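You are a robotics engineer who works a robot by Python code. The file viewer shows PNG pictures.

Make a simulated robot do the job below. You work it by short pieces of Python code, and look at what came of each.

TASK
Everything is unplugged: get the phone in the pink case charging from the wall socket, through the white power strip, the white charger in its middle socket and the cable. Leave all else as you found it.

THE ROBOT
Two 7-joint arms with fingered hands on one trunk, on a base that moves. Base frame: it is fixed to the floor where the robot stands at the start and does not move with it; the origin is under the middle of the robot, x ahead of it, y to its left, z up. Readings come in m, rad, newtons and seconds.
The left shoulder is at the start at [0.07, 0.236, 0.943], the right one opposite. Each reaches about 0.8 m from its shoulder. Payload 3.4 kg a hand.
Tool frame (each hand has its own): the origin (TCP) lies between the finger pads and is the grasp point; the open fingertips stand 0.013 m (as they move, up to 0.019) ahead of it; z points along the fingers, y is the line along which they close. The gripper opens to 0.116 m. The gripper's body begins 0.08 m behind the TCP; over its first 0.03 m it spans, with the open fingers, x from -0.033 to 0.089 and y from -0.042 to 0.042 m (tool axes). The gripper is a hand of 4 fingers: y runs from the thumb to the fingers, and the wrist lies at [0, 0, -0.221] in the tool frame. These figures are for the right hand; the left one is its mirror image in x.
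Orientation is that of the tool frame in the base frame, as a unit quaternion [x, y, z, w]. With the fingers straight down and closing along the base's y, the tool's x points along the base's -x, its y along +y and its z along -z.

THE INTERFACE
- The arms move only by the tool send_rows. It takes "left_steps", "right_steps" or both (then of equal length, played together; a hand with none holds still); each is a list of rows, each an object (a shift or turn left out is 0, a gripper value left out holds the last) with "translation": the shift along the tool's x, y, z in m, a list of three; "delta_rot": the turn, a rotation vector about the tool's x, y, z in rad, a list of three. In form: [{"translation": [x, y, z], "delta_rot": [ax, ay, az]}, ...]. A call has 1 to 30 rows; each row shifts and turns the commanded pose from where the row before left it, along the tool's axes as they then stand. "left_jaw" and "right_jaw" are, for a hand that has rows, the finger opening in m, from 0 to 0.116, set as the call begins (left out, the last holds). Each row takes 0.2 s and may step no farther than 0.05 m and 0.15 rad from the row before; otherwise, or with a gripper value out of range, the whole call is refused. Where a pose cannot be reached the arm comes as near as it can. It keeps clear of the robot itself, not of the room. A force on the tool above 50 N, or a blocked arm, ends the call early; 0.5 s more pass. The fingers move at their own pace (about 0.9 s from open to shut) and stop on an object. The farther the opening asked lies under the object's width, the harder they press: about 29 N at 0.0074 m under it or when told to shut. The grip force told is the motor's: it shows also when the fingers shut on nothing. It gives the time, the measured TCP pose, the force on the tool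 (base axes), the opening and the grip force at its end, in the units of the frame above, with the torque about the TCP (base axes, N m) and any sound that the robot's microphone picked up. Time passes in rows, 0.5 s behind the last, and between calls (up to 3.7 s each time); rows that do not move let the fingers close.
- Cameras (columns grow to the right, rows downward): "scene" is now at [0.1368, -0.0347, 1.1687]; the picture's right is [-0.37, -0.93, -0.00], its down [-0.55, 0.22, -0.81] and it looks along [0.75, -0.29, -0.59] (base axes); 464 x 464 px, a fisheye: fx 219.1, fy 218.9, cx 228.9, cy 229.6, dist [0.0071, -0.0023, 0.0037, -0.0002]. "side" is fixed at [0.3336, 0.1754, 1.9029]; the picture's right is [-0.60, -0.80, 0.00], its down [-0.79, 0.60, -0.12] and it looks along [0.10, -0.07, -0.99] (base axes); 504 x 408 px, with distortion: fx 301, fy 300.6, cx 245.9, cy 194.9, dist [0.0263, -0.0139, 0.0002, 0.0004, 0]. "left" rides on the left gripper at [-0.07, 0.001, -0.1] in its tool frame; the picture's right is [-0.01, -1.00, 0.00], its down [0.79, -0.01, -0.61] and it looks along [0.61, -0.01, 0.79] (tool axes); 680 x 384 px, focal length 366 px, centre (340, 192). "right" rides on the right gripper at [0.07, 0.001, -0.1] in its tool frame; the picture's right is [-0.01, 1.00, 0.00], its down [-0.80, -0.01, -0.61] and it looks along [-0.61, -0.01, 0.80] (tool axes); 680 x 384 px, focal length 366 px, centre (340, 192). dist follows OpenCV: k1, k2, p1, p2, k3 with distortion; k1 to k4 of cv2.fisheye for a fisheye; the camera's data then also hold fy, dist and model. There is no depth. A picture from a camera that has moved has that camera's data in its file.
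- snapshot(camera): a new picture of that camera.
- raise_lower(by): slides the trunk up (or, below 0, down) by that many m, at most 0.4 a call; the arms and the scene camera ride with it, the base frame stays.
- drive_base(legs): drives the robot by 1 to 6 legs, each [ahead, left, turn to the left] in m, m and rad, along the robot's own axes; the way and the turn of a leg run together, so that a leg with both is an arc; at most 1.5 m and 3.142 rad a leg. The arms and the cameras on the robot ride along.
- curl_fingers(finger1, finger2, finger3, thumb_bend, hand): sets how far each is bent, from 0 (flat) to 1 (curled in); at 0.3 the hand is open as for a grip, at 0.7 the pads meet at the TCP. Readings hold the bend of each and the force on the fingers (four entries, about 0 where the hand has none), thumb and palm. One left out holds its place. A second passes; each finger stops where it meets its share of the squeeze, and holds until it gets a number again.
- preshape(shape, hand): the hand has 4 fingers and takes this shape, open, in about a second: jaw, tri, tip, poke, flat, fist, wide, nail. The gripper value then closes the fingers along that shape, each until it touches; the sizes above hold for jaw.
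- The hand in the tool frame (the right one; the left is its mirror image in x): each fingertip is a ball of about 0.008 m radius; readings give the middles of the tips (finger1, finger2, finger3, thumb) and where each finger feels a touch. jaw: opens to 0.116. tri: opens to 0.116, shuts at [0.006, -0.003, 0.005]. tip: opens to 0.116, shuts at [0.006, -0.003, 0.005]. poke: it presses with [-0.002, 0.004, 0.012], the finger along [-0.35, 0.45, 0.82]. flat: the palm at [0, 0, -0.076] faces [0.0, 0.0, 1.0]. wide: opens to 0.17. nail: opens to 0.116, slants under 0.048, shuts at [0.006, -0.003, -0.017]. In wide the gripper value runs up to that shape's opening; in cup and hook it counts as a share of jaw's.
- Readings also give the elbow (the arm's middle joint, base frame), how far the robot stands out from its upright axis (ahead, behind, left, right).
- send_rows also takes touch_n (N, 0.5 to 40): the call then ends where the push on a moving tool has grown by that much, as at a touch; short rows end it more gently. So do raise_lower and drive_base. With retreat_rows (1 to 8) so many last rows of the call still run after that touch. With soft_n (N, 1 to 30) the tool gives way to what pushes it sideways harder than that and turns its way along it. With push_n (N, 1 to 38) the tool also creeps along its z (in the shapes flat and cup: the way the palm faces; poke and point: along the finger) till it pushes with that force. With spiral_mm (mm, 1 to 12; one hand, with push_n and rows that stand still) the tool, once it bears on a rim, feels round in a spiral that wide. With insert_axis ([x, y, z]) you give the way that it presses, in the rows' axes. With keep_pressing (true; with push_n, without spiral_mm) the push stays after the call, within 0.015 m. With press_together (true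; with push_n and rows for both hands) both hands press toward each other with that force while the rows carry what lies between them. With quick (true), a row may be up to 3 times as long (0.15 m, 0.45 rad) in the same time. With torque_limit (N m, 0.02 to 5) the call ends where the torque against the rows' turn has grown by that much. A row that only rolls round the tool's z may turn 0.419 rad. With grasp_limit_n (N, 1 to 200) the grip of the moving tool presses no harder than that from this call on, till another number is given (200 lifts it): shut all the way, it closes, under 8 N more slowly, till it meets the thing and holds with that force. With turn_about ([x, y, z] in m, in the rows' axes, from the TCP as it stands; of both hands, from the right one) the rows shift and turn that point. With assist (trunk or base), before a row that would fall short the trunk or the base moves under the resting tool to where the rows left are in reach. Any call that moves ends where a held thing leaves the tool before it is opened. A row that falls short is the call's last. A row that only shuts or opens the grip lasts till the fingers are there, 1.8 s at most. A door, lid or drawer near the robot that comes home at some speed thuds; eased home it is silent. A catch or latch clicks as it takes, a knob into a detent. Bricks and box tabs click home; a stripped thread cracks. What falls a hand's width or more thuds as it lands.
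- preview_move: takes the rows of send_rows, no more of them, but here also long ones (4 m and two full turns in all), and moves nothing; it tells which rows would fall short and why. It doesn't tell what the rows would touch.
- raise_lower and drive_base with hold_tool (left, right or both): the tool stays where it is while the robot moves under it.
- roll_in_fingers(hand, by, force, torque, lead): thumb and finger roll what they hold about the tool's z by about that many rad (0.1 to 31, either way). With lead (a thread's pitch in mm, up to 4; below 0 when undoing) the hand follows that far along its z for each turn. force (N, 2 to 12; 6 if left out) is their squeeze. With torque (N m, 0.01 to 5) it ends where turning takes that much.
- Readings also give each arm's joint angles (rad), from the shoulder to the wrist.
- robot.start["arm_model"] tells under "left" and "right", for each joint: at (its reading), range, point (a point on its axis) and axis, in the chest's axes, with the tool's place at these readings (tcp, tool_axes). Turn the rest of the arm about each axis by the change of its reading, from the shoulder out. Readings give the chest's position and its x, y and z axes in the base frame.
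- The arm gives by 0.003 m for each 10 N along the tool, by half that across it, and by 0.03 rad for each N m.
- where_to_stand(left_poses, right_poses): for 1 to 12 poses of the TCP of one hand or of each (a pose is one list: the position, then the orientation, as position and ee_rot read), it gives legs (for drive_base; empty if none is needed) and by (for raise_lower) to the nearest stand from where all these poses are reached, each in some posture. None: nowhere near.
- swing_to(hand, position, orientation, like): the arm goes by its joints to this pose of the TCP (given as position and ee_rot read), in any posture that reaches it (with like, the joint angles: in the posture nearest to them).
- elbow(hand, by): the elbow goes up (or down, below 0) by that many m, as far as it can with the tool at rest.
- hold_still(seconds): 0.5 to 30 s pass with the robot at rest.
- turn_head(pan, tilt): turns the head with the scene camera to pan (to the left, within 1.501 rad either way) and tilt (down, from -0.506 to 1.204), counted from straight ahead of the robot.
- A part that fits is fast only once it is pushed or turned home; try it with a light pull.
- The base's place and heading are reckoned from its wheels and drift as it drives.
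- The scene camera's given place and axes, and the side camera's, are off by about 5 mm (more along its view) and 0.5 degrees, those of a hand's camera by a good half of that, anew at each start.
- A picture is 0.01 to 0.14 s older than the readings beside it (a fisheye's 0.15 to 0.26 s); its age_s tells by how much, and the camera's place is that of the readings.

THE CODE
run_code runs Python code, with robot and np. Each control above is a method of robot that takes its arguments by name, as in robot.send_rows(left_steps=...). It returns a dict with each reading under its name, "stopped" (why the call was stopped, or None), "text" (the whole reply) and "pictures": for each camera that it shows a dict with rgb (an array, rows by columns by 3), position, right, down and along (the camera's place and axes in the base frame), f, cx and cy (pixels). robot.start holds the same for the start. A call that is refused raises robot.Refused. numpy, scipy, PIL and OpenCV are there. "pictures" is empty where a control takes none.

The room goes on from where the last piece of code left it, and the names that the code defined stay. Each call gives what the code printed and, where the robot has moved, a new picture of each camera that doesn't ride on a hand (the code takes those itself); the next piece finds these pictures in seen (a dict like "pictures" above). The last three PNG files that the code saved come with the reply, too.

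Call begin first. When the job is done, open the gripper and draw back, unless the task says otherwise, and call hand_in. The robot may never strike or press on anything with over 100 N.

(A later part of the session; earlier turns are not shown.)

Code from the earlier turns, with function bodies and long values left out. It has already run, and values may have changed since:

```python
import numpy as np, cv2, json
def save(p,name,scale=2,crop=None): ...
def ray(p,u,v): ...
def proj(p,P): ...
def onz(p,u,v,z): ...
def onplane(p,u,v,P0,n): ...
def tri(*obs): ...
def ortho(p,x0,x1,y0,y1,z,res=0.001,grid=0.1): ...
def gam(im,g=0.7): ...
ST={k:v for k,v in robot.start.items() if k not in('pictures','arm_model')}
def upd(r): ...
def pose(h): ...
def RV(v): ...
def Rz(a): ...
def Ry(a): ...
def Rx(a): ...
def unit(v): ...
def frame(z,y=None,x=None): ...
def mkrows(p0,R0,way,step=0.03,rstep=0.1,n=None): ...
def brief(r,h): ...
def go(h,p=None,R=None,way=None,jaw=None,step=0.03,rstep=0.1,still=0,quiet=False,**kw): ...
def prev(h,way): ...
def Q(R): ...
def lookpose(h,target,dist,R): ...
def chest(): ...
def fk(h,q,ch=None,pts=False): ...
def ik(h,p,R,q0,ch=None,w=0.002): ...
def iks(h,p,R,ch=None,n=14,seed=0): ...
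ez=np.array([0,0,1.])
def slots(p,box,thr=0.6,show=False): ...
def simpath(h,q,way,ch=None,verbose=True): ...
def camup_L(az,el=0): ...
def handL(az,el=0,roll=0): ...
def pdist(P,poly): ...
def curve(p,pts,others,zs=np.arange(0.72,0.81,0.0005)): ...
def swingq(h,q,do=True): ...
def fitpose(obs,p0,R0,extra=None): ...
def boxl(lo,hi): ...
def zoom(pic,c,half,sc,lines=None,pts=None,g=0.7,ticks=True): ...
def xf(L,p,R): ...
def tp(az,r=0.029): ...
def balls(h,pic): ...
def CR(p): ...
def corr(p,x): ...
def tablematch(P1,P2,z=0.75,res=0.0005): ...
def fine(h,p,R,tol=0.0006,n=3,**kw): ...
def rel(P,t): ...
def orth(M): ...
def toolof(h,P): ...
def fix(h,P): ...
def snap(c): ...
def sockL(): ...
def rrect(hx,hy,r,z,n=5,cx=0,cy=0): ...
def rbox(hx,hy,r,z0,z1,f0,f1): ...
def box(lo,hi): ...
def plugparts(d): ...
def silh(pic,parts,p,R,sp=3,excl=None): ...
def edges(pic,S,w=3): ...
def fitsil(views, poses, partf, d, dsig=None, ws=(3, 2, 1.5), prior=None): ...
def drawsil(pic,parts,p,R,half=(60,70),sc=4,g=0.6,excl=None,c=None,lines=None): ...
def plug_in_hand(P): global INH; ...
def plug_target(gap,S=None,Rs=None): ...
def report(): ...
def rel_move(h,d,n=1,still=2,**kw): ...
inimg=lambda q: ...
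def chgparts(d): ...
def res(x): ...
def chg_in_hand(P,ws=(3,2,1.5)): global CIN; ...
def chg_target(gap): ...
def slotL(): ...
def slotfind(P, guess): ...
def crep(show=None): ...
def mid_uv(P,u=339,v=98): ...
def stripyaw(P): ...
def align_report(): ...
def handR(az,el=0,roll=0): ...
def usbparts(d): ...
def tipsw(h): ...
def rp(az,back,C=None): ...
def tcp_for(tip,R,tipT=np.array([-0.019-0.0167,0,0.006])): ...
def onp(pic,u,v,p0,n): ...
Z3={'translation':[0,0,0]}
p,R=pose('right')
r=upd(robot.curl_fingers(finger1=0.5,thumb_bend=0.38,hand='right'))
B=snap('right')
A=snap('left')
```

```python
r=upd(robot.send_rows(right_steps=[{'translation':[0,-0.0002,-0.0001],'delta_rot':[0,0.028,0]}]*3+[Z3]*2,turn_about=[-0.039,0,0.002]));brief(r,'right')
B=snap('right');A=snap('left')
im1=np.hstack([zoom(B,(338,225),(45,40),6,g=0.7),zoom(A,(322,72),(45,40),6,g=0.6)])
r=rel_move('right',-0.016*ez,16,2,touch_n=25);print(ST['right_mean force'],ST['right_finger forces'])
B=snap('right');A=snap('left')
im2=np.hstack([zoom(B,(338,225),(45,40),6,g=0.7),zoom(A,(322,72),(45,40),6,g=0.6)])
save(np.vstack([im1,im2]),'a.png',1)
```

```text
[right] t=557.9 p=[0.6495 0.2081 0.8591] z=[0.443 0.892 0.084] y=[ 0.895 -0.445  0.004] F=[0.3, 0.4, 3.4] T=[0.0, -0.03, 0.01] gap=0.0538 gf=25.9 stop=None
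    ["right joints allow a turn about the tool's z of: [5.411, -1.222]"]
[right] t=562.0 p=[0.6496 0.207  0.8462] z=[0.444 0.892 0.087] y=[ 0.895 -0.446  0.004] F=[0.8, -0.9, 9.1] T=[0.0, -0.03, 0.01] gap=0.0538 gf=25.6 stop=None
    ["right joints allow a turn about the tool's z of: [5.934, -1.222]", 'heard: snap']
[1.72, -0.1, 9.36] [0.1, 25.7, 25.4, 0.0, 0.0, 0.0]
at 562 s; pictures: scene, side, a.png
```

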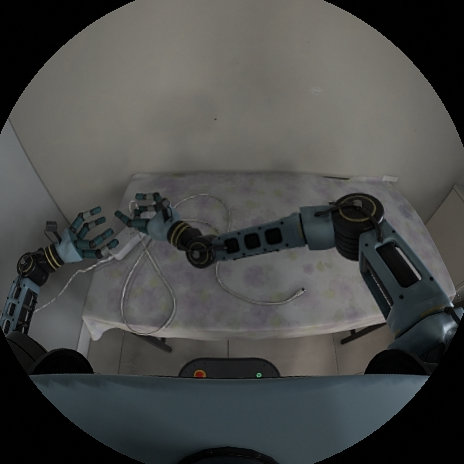

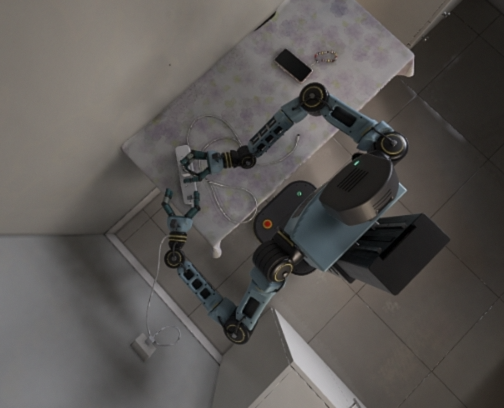

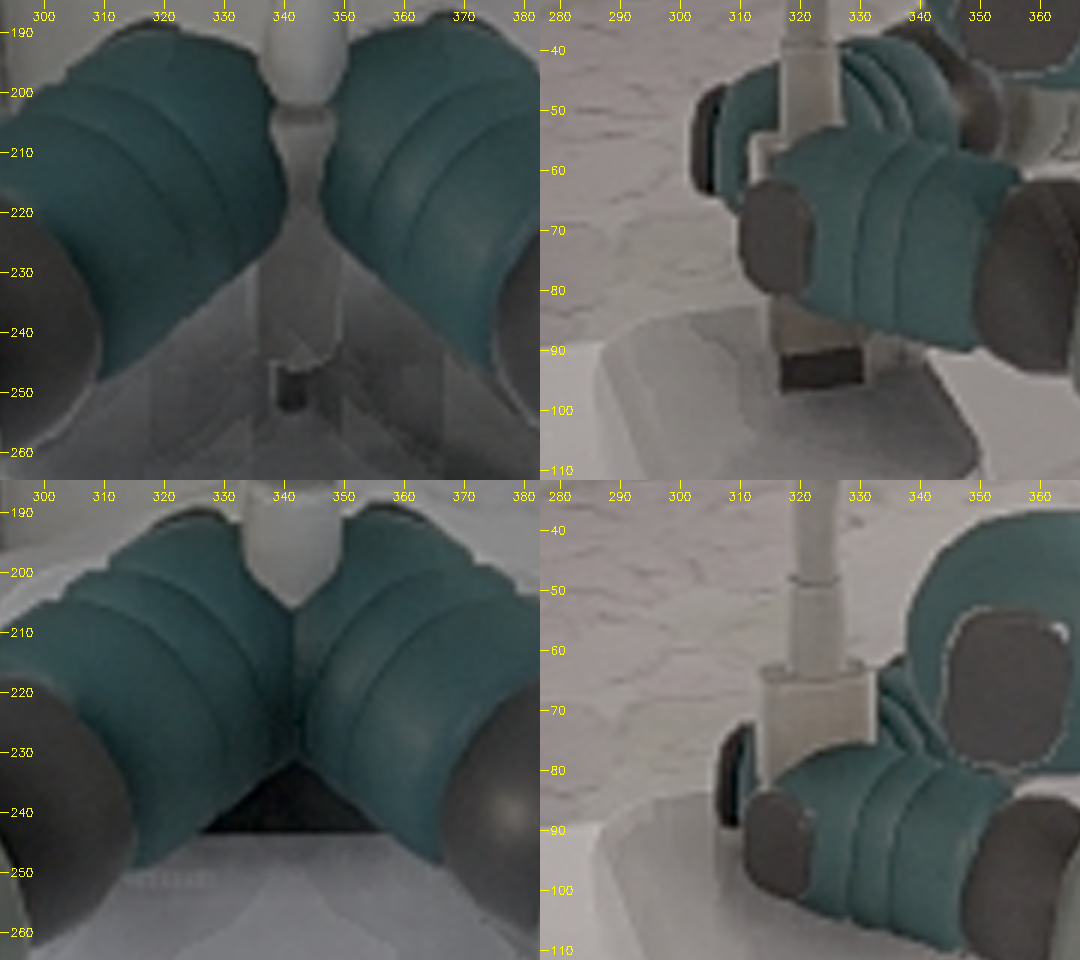

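```python
r=rel_move('right',0.0035*ez,2,2)
r=upd(robot.curl_fingers(finger2=0.6,finger3=0.6,hand='right'));brief(r,'right');print(ST['right_finger forces'],ST['right_fingertips'])
p,R=pose('right');hz=unit(R[:,2]*[1,1,0])
r=rel_move('right',0.005*ez,2,1)
r=rel_move('right',-0.04*hz,5,2)
B=snap('right');A=snap('left')
save(np.hstack([zoom(B,(338,165),(60,60),7,g=0.7),zoom(A,(325,75),(60,60),7,g=0.6)]),'c.png',1)
save(A,'a.png',1.5)
```

```text
[right] t=563.0 p=[0.6504 0.208  0.8463] z=[0.443 0.893 0.083] y=[ 0.896 -0.444  0.003] F=[0.3, -0.5, 2.4] T=[-0.01, -0.03, 0.0] gap=0.0538 gf=24.8 stop=None
    ["right joints allow a turn about the tool's z of: [5.76, -1.222]"]
[right] t=564.4 p=[0.6496 0.2079 0.8462] z=[0.443 0.893 0.083] y=[ 0.896 -0.444  0.003] F=[-0.5, 0.1, -0.2] T=[-0.03, -0.01, 0.01] gap=0.0764 gf=0.0 stop=None
[0.0, 0.0, 0.1, 0.1, 0.1, 0.1] [[0.0189, 0.0373, 0.005], [-0.0189, 0.0292, 0.0061], [-0.0186, -0.0249, 0.0047], [0.0191, -0.0535, 0.0056]]
[right] t=565.4 p=[0.6498 0.208  0.8514] z=[0.442 0.893 0.084] y=[ 0.896 -0.444  0.004] F=[0.0, -0.2, -1.2] T=[-0.03, 0.01, 0.0] gap=0.0765 gf=0.1 stop=None
    ["right joints allow a turn about the tool's z of: [5.585, -1.222]"]
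[right] t=567.0 p=[0.6316 0.1724 0.8515] z=[0.444 0.892 0.082] y=[ 0.895 -0.445  0.004] F=[0.7, 0.3, -0.3] T=[-0.01, -0.02, 0.0] gap=0.0765 gf=0.0 stop=None
    ["right joints allow a turn about the tool's z of: [6.109, -1.047]"]
at 567 s; pictures: scene, side, c.png, a.png
```

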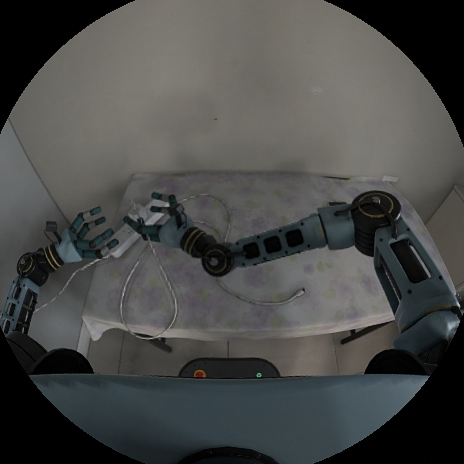

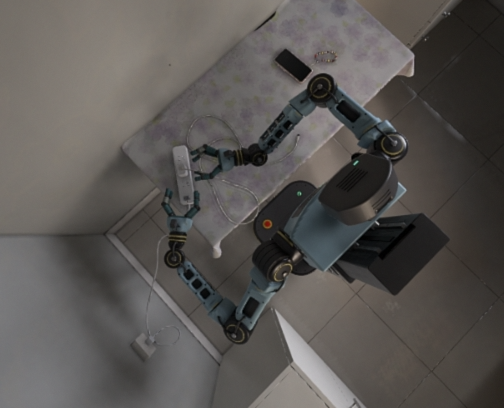

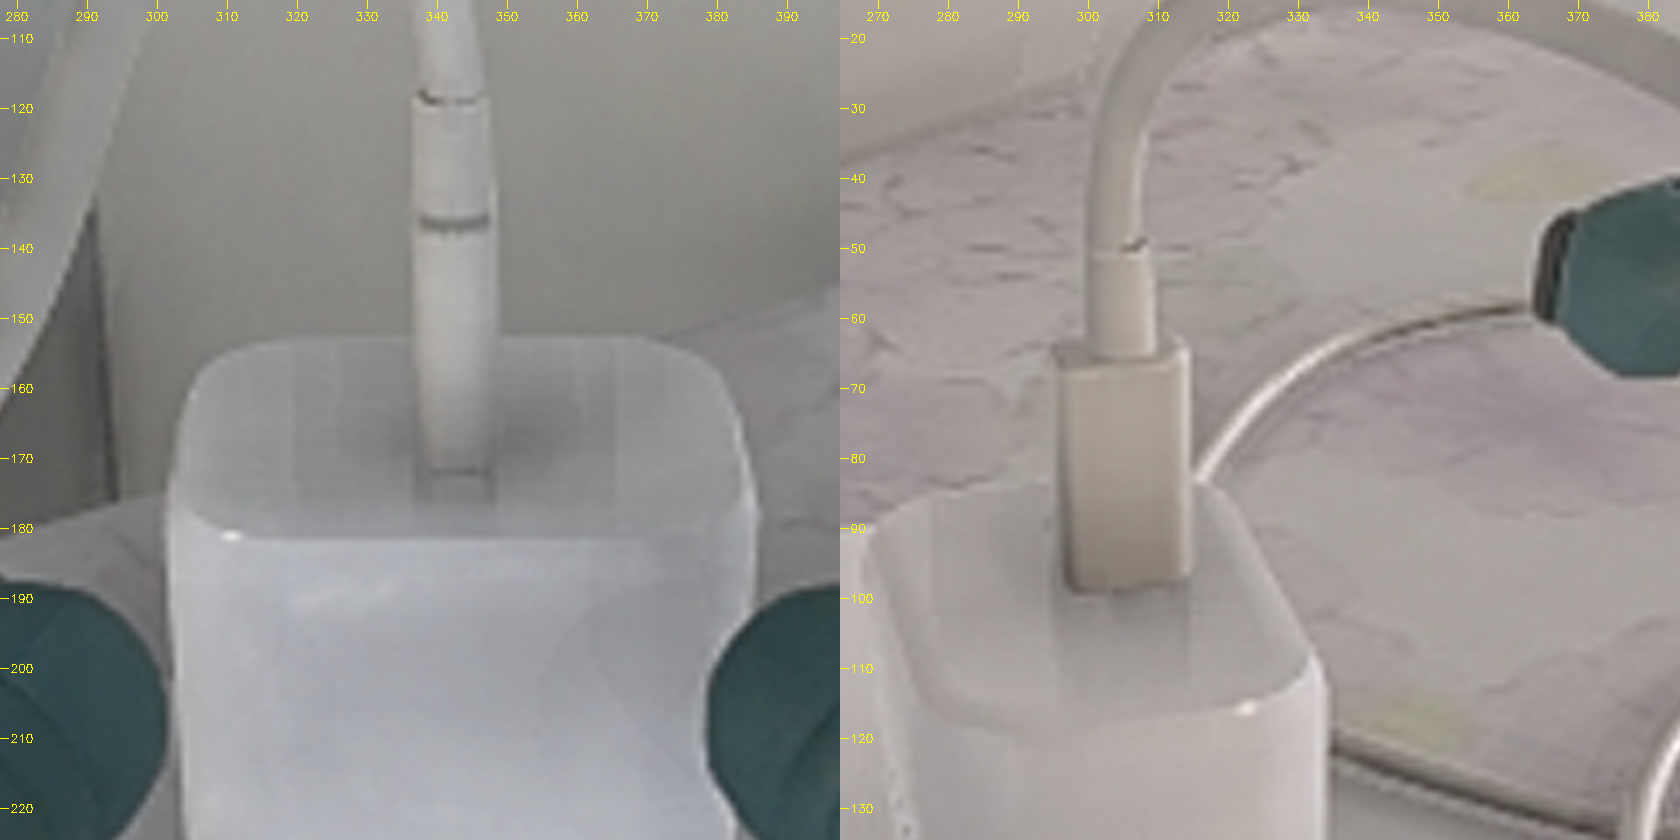

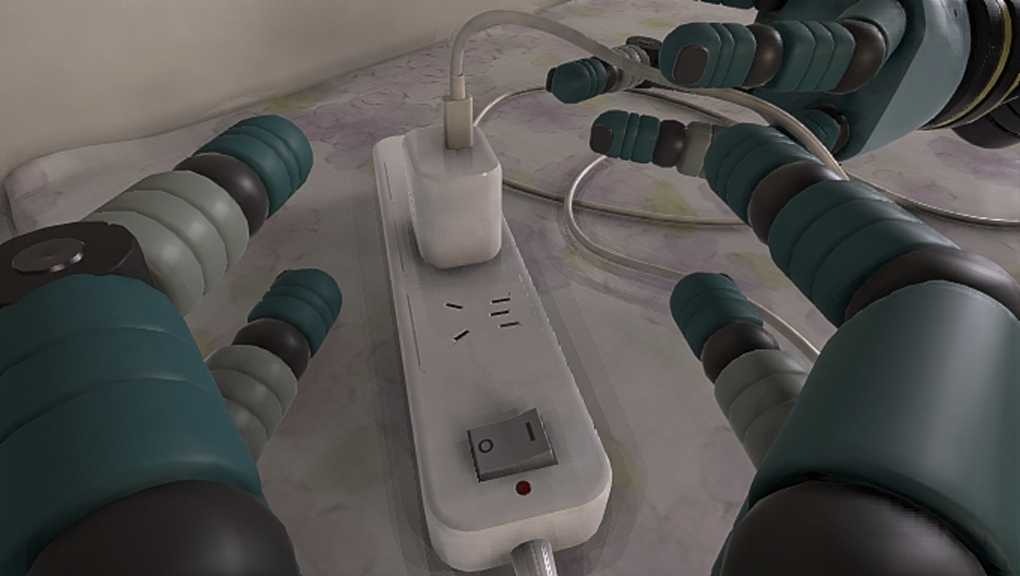

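```python
save(B,'b.png',1.5)
S=snap('side');save(zoom(S,(230,180),(100,85),5,g=0.7),'c.png',1)
C=snap('scene');save(zoom(C,(190,260),(130,100),4,g=0.7),'a.png',1)
```

```text
at 572 s; pictures: b.png, c.png, a.png
```

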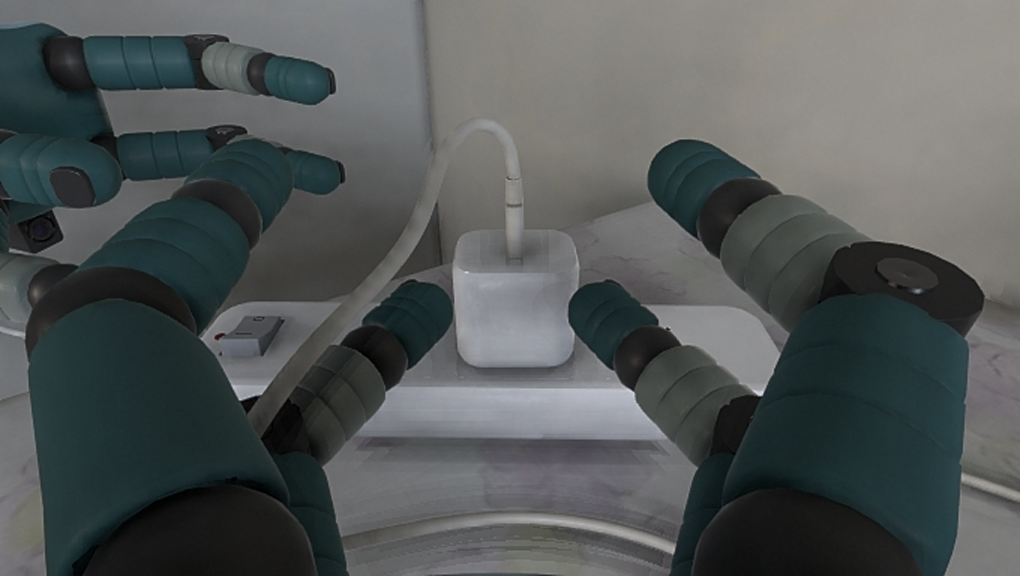

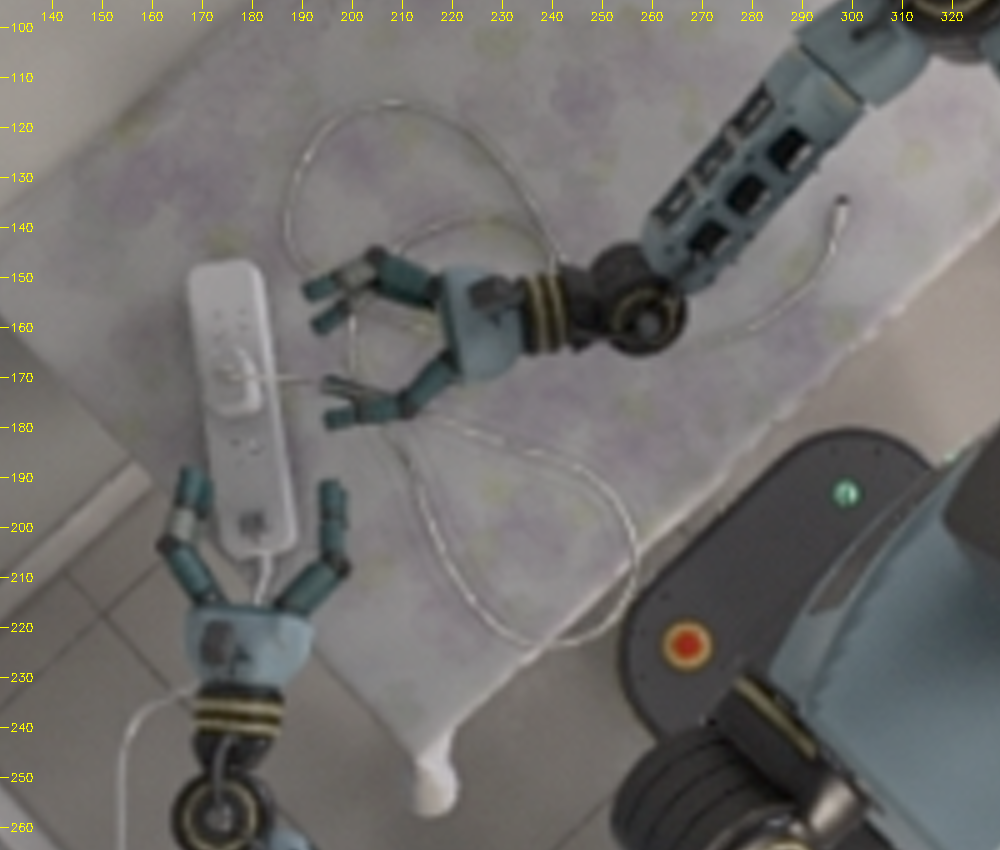

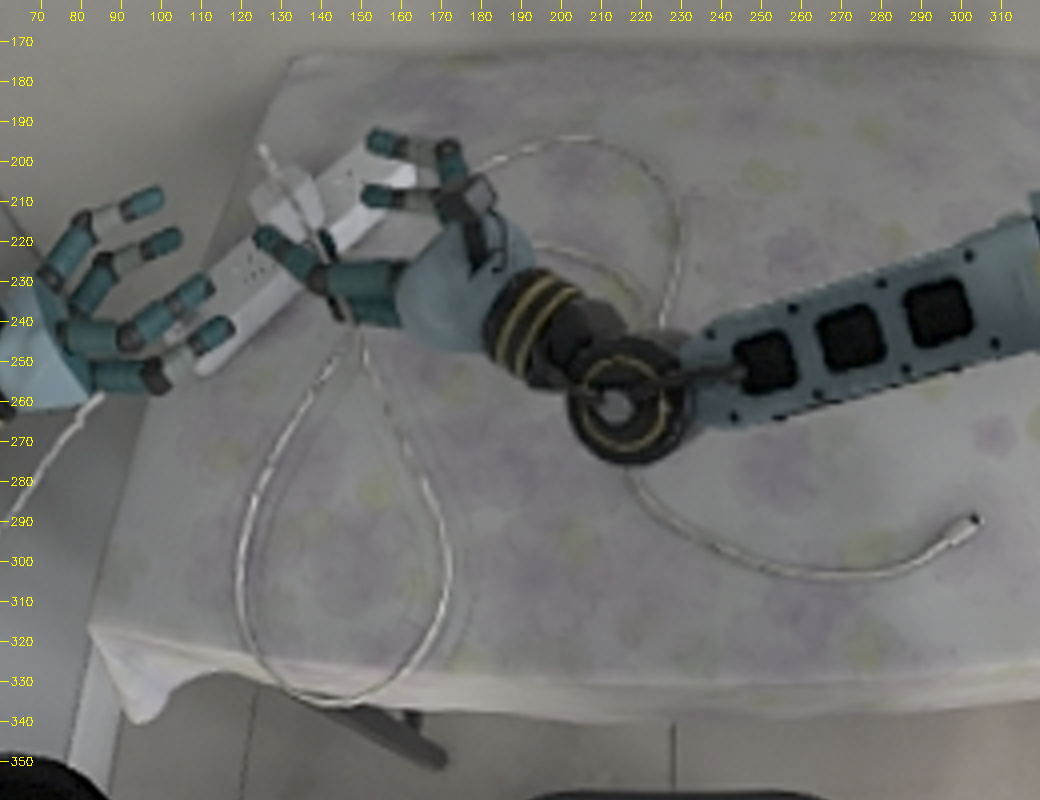

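```python
p,R=pose('right');hz=unit(R[:,2]*[1,1,0]);hy=R[:,1]
r=rel_move('right',-0.03*hz+0.05*hy,8,2)
B=snap('right');save(B,'b.png',1.2)
A=snap('left');save(A,'a.png',1.2)
```

```text
[right] t=575.4 p=[0.6625 0.124  0.8514] z=[0.444 0.892 0.081] y=[ 0.895 -0.446  0.004] F=[1.0, 0.1, 0.4] T=[0.02, 0.05, 0.01] gap=0.0765 gf=0.0 stop=None
    ["right joints allow a turn about the tool's z of: [6.283, -1.047]"]
at 575 s; pictures: scene, side, b.png, a.png
```

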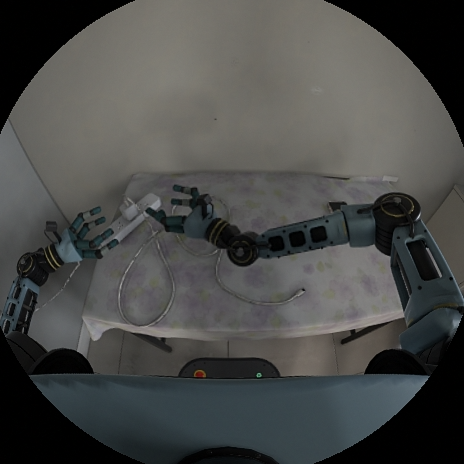

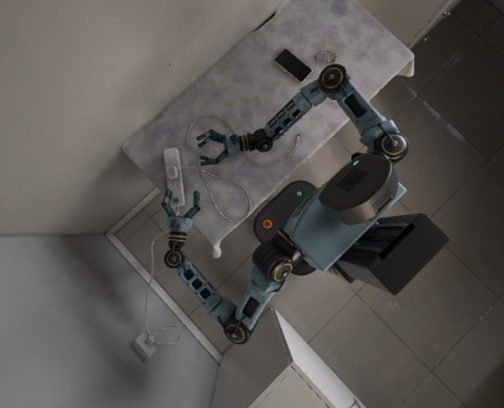

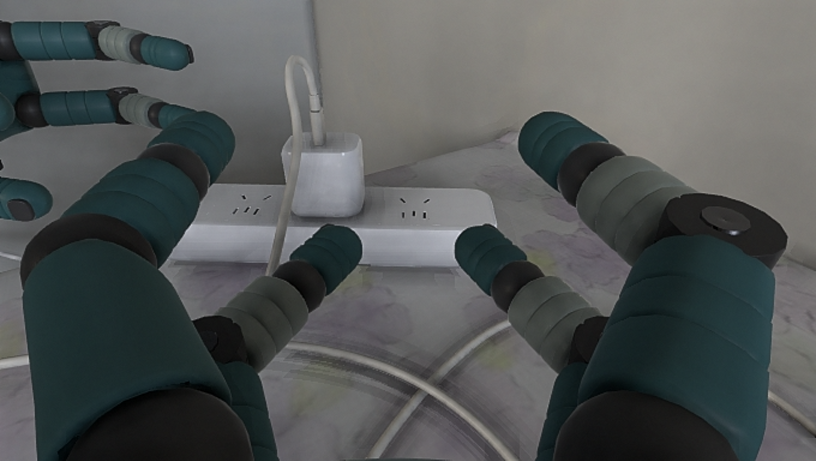

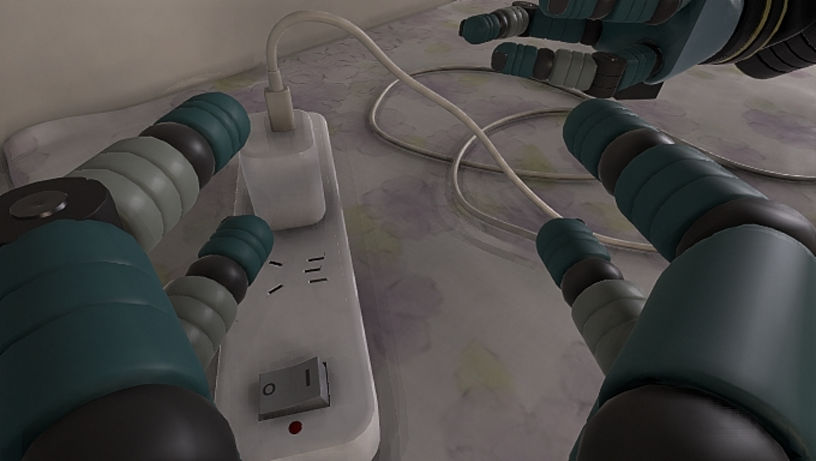

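```python
t0=575.5
L=onz(A,246,356,0.781)
a=onz(B,180/1.2,184/1.2,0.781);b=onz(B,470/1.2,188/1.2,0.781);hd=np.arctan2(*(b-a)[1::-1])
print('LED',L,'heading',hd)
hd=float(np.clip(hd,-0.7,-0.4))
sa=np.array([np.cos(hd),np.sin(hd),0]);sl=np.array([-sa[1],sa[0],0])
Rs=handL(hd,-0.8);farT=np.array([0.019,0,0.005])
Gs=L+0.028*sa+0.014*sl;Gs[2]=0.768
Ps=Gs-Rs@farT
r=go('left',way=[(Ps+0.06*ez,Rs)],jaw=0.116,step=0.04,rstep=0.14)
A2=snap('left')
im=A2['rgb'].astype(float);m=((im[...,0]>1.8*im[...,1])&(im[...,0]>1.8*im[...,2])&(im[...,0]>30)).astype(np.uint8)
n,lab,st,cen=cv2.connectedComponentsWithStats(m)
c=[(st[i,4],onz(A2,*cen[i],0.781)) for i in range(1,n) if st[i,4]>20]
c=[x for x in c if np.linalg.norm(x[1]-L)<0.06];print(c)
if c:
    L2=max(c,key=lambda x:x[0])[1];print('moved',L2-L,ST['time_s'])
    Gs=L2+0.028*sa+(0.005 if np.linalg.norm(L2-L)>0.006 else 0)*sl;Gs[2]=0.768;Ps=Gs-Rs@farT
r=go('left',way=[(Ps+0.03*ez,Rs),(Ps,Rs)],step=0.015)
r=upd(robot.curl_fingers(finger2=0.7,finger3=0.7,hand='left'));brief(r,'left');print(ST['left_finger forces'],ST['left_fingertips'])
A=snap('left');B=snap('right');save(A2,'c.png',1.2);save(A,'a.png',1.5);save(B,'b.png',1.5)
```

```text
LED [0.5712 0.3157 0.781 ] heading -0.5012836334410476
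[left] t=577.2 p=[0.6137 0.3121 0.8445] z=[ 0.611 -0.337 -0.716] y=[ 0.483  0.876 -0.   ] F=[0.2, 0.1, -0.4] T=[0.03, 0.01, 0.01] gap=0.1149 gf=0.1 stop=None
    ["left joints allow a turn about the tool's z of: [1.047, -4.887]"]
[(np.int32(46), array([0.5733, 0.3157, 0.781 ]))]
moved [ 0.0021 -0.      0.    ] 577.2
[left] t=578.8 p=[0.6079 0.3001 0.7842] z=[ 0.613 -0.337 -0.715] y=[0.483 0.876 0.   ] F=[0.1, 0.1, 0.2] T=[0.05, 0.01, 0.01] gap=0.1149 gf=0.0 stop=None
    ["left joints allow a turn about the tool's z of: [1.047, -4.887]"]
[left] t=580.5 p=[0.6078 0.2999 0.7841] z=[ 0.613 -0.337 -0.715] y=[0.483 0.876 0.   ] F=[-0.1, 0.8, 0.0] T=[-0.02, 0.0, 0.01] gap=0.1173 gf=8.5 stop=None
[0.1, 8.5, 8.3, 0.0, 0.1, 0.0] [[-0.0184, 0.0672, 0.0058], [0.0186, 0.0326, 0.0101], [0.0187, -0.032, 0.0098], [-0.0175, -0.0659, 0.0041]]
at 581 s; pictures: scene, side, c.png, a.png, b.png
```

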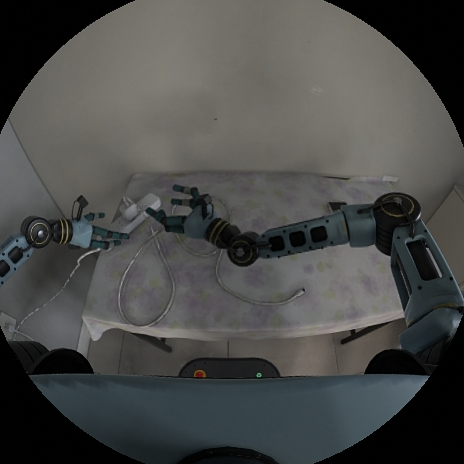

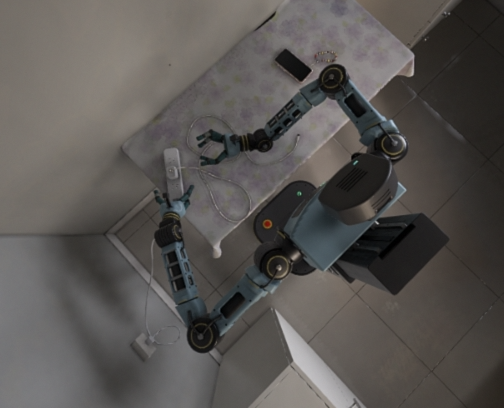

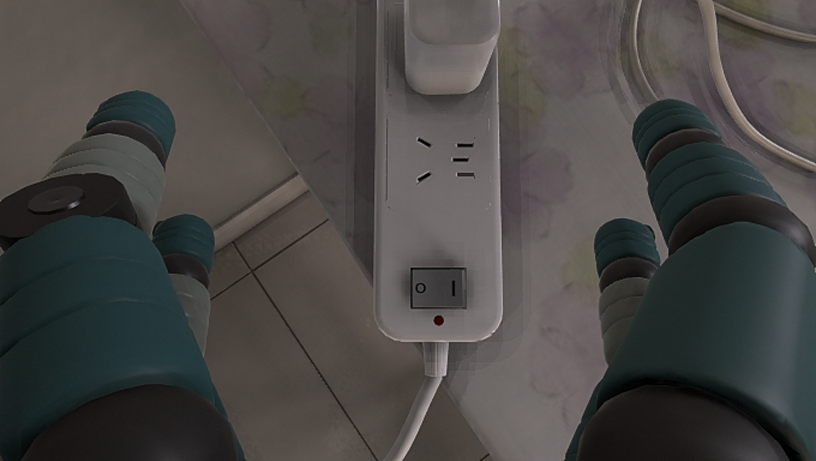

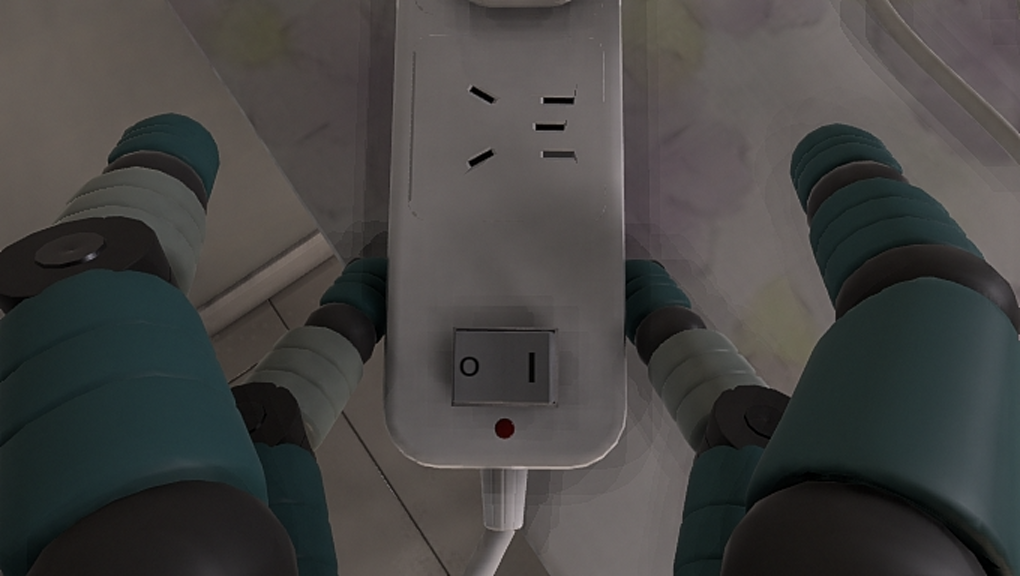

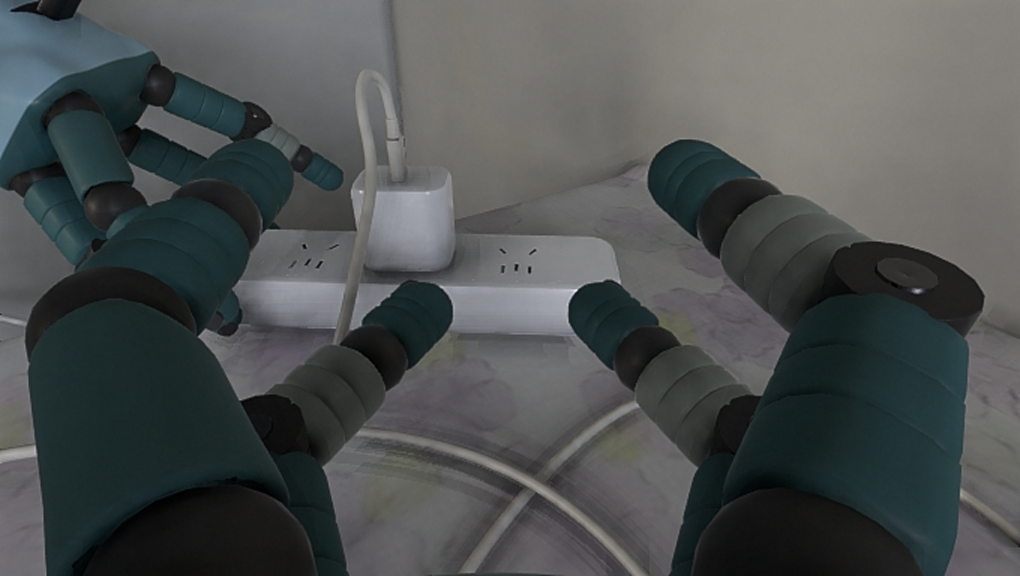

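```python
p,R=pose('right');hz=unit(R[:,2]*[1,1,0])
r=go('right',way=[(p-0.03*hz+0.04*ez,handR(1.1,-0.1)),(np.array([0.64,-0.05,0.97]),handR(1.0,-0.4))])
S0=robot.start['pictures']['side'];S=snap('side')
save(np.hstack([zoom(S0,(200,200),(75,90),5,g=0.7),zoom(S,(200,200),(75,90),5,g=0.7)]),'c.png',1)
```

```text
[right] t=582.7 p=[ 0.6405 -0.0472  0.9683] z=[ 0.498  0.778 -0.384] y=[ 0.842 -0.54  -0.003] F=[0.7, -0.5, 0.5] T=[-0.03, 0.01, 0.0] gap=0.0766 gf=0.0 stop=None
    ["right joints allow a turn about the tool's z of: [6.283, -0.524]"]
at 583 s; pictures: scene, side, c.png
```

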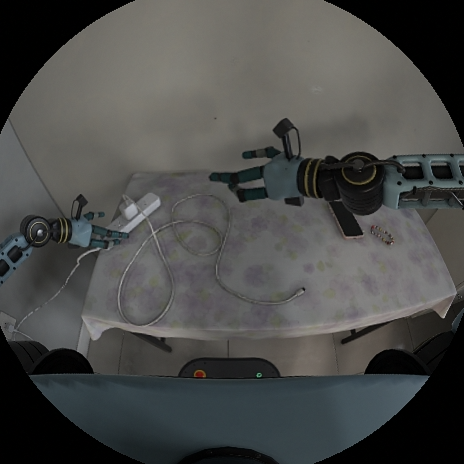

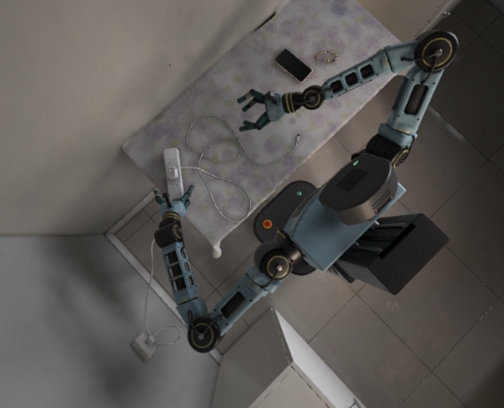

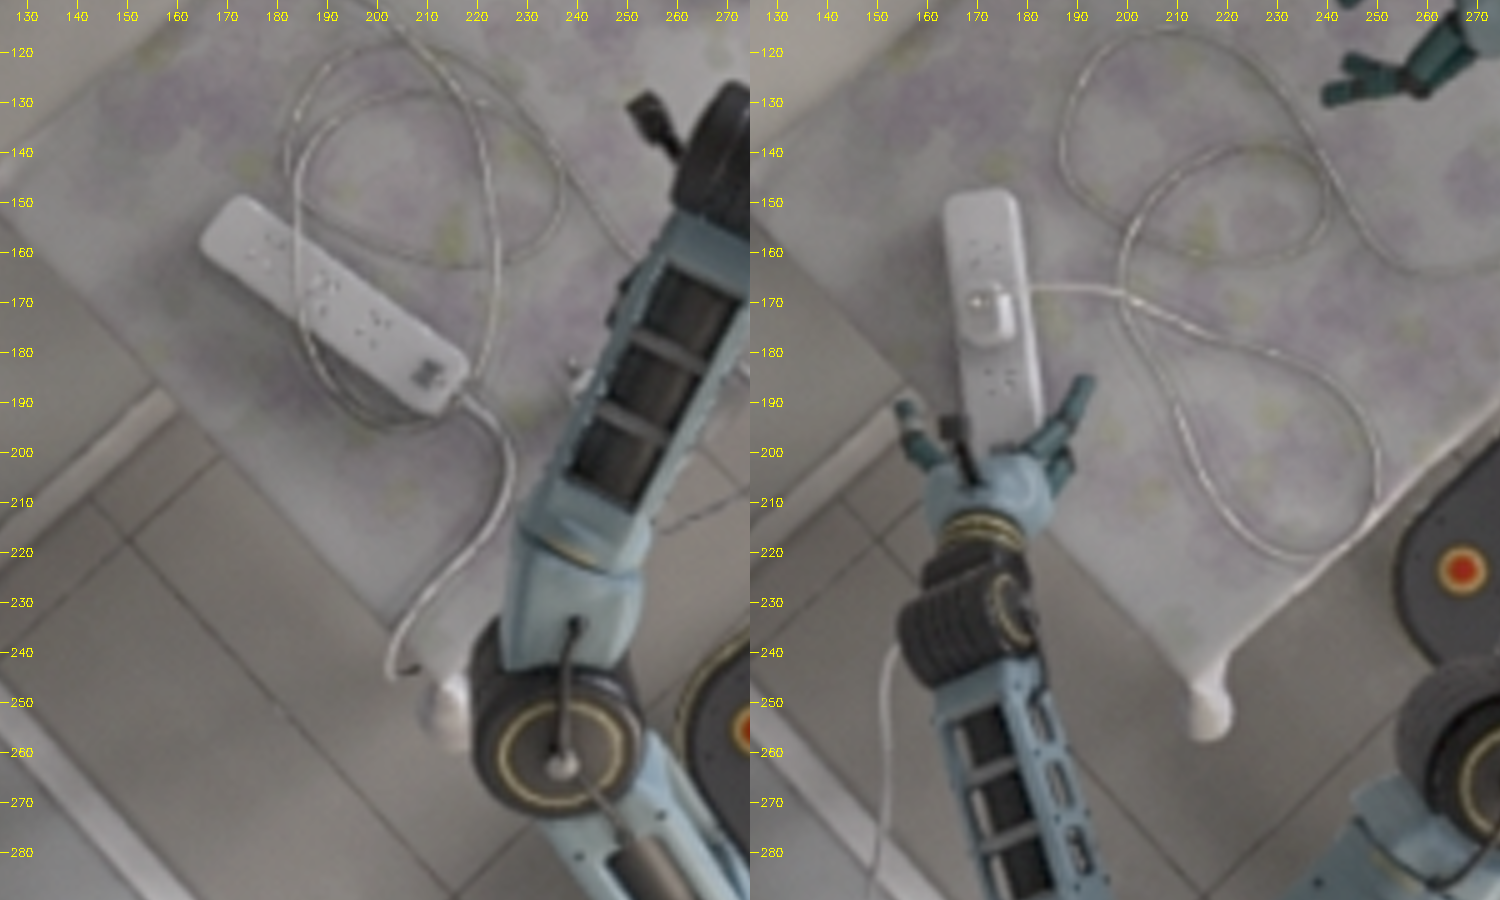

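```python
f0=onz(S0,168.5,153,0.781);n0=onz(S0,215,187.5,0.781);print(f0,n0,(f0+n0)/2,np.arctan2(*(f0-n0)[1::-1]),np.linalg.norm(f0-n0))
f1=onz(S,170.5,147.5,0.781);print(f1)
p,R=pose('left');g=p+R@np.array([0.019,0,0.01]);print(g,np.linalg.norm((f1-g)[:2]))
dG=np.linalg.norm((f1-g)[:2])-np.linalg.norm(f0-n0)/2
def sp(c,hd):
    Rr=handL(hd,-0.8);G=np.r_[c[0]-dG*np.cos(hd),c[1]-dG*np.sin(hd),g[2]+0.001];return (G-Rr@np.array([0.019,0,0.01]),Rr)
c0=(f0+n0)/2
way=[sp(c0+[0.012,0.03,0],-0.35),sp(c0+[0.005,0.015,0],-0.1),sp(c0+[0.005,0.01,0],0.1)]
print([w[0] for w in way]);prev('left',way);simpath('left',ST['left_joint angles'],way)
```

```text
[0.7486 0.2332 0.781 ] [0.5349 0.17   0.781 ] [0.6417 0.2016 0.781 ] 0.2880042650580591 0.22281726811599684
[0.7616 0.2147 0.781 ]
[0.6022 0.303  0.7639] 0.18218977597281763
[array([0.5935, 0.2536, 0.7853]), array([0.5829, 0.223 , 0.7853]), array([0.5829, 0.2052, 0.7853])]
3 left hand would fall short: row 2, 3 (row 2: joint 4 at its end (1 is at the shoulder); short by 0.004 m and 0.017 rad; the last pose is in reach with the trunk moved by 0.05 m; with assist the robot looks for a place from which the rows are in reach)
left fingertips at the last pose, as now bent (base frame): [[0.593, 0.273, 0.796], [0.572, 0.237, 0.766], [0.579, 0.172, 0.766], [0.605, 0.141, 0.796]]
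[ 1.84  1.73 -2.07  2.34 -1.97  0.68 -1.3 ] margin 0.17 err 0.0003 elbow [0.18 0.43 0.99]
[ 1.78  1.61 -2.07  2.49 -2.41  0.87 -0.61] margin 0.02 err 0.0064 elbow [0.21 0.44 1.  ]
[ 1.72  1.37 -2.01  2.49 -2.51  1.13 -0.21] margin 0.02 err 0.0165 elbow [0.27 0.43 1.01]
at 583 s; pictures: scene, side
```

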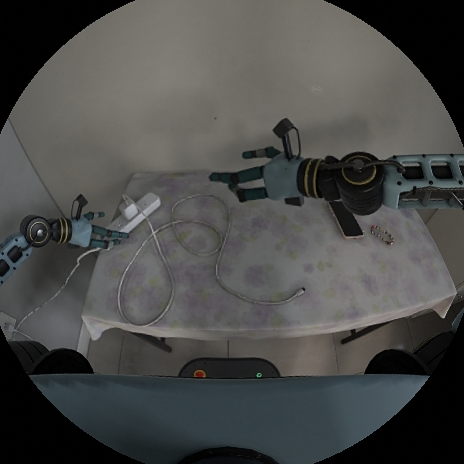

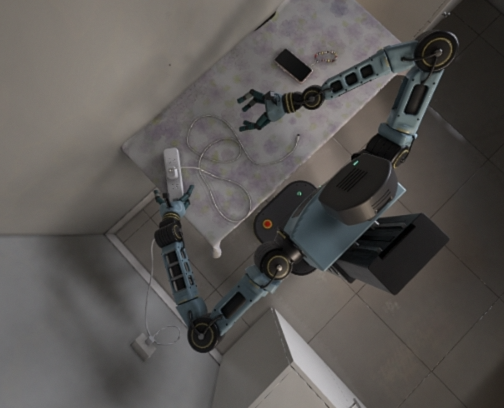

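```python
r=upd(robot.raise_lower(by=0.06,hold_tool='left'));brief(r,'left')
way=[sp(np.array([0.668,0.235]),-0.35),sp(np.array([0.66,0.222]),-0.12),sp(np.array([0.655,0.216]),0.08)]
rr=prev('left',way)
for w in way:
    r=go('left',*w,step=0.005,rstep=0.03,touch_n=6,still=2);print(ST['left_mean force'],ST['left_finger forces'])
    if r['stopped']:break
A=snap('left');save(A,'a.png',1.2)
S=snap('side');save(zoom(S,(190,240),(85,125),4,g=0.7),'c.png',1)
```

```text
[left] t=584.2 p=[0.6091 0.2984 0.784 ] z=[ 0.613 -0.337 -0.715] y=[0.483 0.876 0.   ] F=[-0.4, -0.2, 0.3] T=[-0.03, 0.0, 0.01] gap=0.1173 gf=8.2 stop=None
3 every row is in reach
left fingertips at the last pose, as now bent (base frame): [[0.601, 0.28, 0.796], [0.58, 0.244, 0.766], [0.586, 0.179, 0.765], [0.611, 0.147, 0.795]]
[left] t=586.6 p=[0.6067 0.2584 0.7856] z=[ 0.653 -0.238 -0.719] y=[0.342 0.94  0.   ] F=[-1.1, 0.9, -0.4] T=[0.01, 0.0, 0.01] gap=0.1173 gf=8.6 stop=None
    ["left joints allow a turn about the tool's z of: [1.745, -4.189]"]
[-0.33, 0.93, -0.43] [0.1, 8.6, 8.0, 0.1, 0.0, 0.0]
[left] t=589.5 p=[0.5941 0.23   0.7853] z=[ 0.69  -0.082 -0.72 ] y=[0.118 0.993 0.   ] F=[-0.7, 0.6, -2.3] T=[0.05, -0.01, -0.07] gap=0.1173 gf=8.5 stop=None
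    ["left joints allow a turn about the tool's z of: [2.618, -3.316]"]
[-0.18, 0.52, -2.28] [0.1, 8.6, 8.0, 0.0, 0.0, 0.1]
[left] t=591.4 p=[0.5933 0.209  0.7839] z=[ 0.698  0.056 -0.714] y=[-0.082  0.997 -0.001] F=[-0.9, 0.6, -2.0] T=[0.03, 0.0, -0.06] gap=0.1173 gf=8.7 stop=None
    ["left joints allow a turn about the tool's z of: [3.142, -3.142]"]
[-0.14, 1.0, -2.09] [0.0, 9.0, 7.7, 0.0, 0.0, 0.0]
at 591 s; pictures: scene, side, a.png, c.png
```

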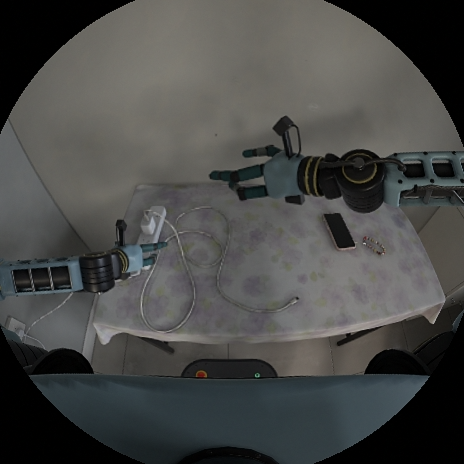

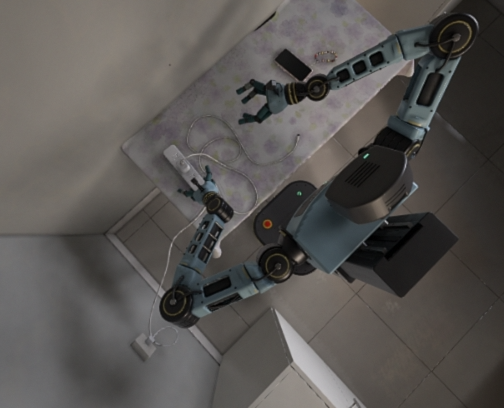

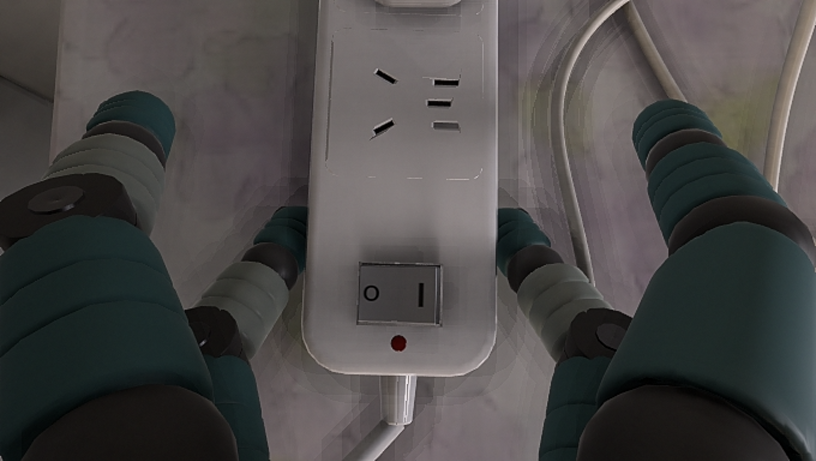

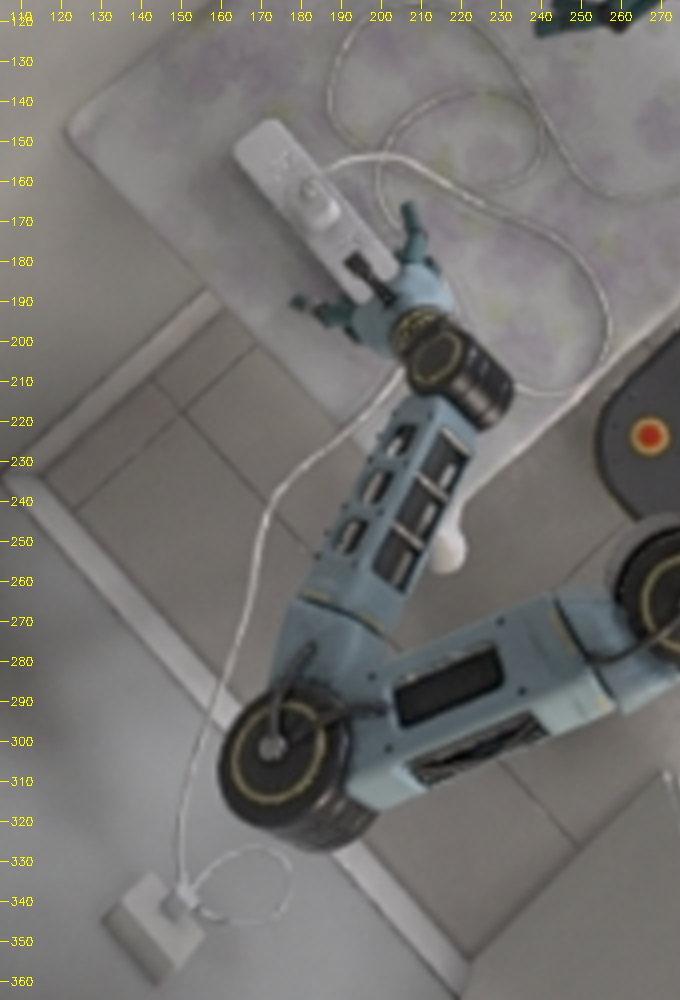

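```python
def led(P,near=None):
    im=P['rgb'].astype(float);m=((im[...,0]>1.7*im[...,1])&(im[...,0]>1.7*im[...,2])&(im[...,0]>30)).astype(np.uint8)
    n,lab,st,cen=cv2.connectedComponentsWithStats(m)
    if n<2:return None
    i=1+np.argmax(st[1:,4]);return cen[i].round(2),onz(P,*cen[i],0.781).round(4),int(st[i,4]),im[lab==i].mean(0).round(0)
r=rel_move('left',-0.002*ez,2,3);print(ST['left_mean force'])
print(led(snap('left')))
r=upd(robot.curl_fingers(finger2=0.38,finger3=0.38,hand='left'));brief(r,'left')
for i in range(4):
    print(ST['time_s'],led(snap('left')));upd(robot.hold_still(seconds=2))
A=snap('left');print(led(A));save(A,'a.png',1.2)
```

```text
[left] t=592.5 p=[0.593  0.2088 0.783 ] z=[ 0.697  0.056 -0.715] y=[-0.082  0.997 -0.001] F=[-0.9, 1.5, -2.5] T=[0.0, -0.02, -0.09] gap=0.1173 gf=8.1 stop=None
    ["left joints allow a turn about the tool's z of: [3.142, -3.142]"]
[-0.43, 1.23, -1.48]
(array([330.83, 287.25]), array([0.5535, 0.2073, 0.781 ]), 115, array([44.,  7.,  6.]))
[left] t=593.9 p=[0.5929 0.2087 0.7832] z=[ 0.697  0.056 -0.715] y=[-0.082  0.997 -0.001] F=[-0.2, 0.4, -0.8] T=[0.0, 0.02, -0.01] gap=0.1173 gf=0.4 stop=None
593.9 (array([271.92, 280.36]), array([0.5539, 0.226 , 0.781 ]), 120, array([43.,  8.,  7.]))
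595.9 (array([270.1 , 272.75]), array([0.5561, 0.2267, 0.781 ]), 118, array([43.,  8.,  6.]))
597.9 (array([271.75, 274.52]), array([0.5554, 0.2266, 0.781 ]), 122, array([46.,  8.,  7.]))
600.1 (array([262.98, 326.39]), array([0.5395, 0.2273, 0.781 ]), 128, array([53.,  9.,  8.]))
(array([260.93, 325.18]), array([0.5398, 0.2278, 0.781 ]), 126, array([49.,  8.,  7.]))
at 602 s; pictures: scene, side, a.png
```

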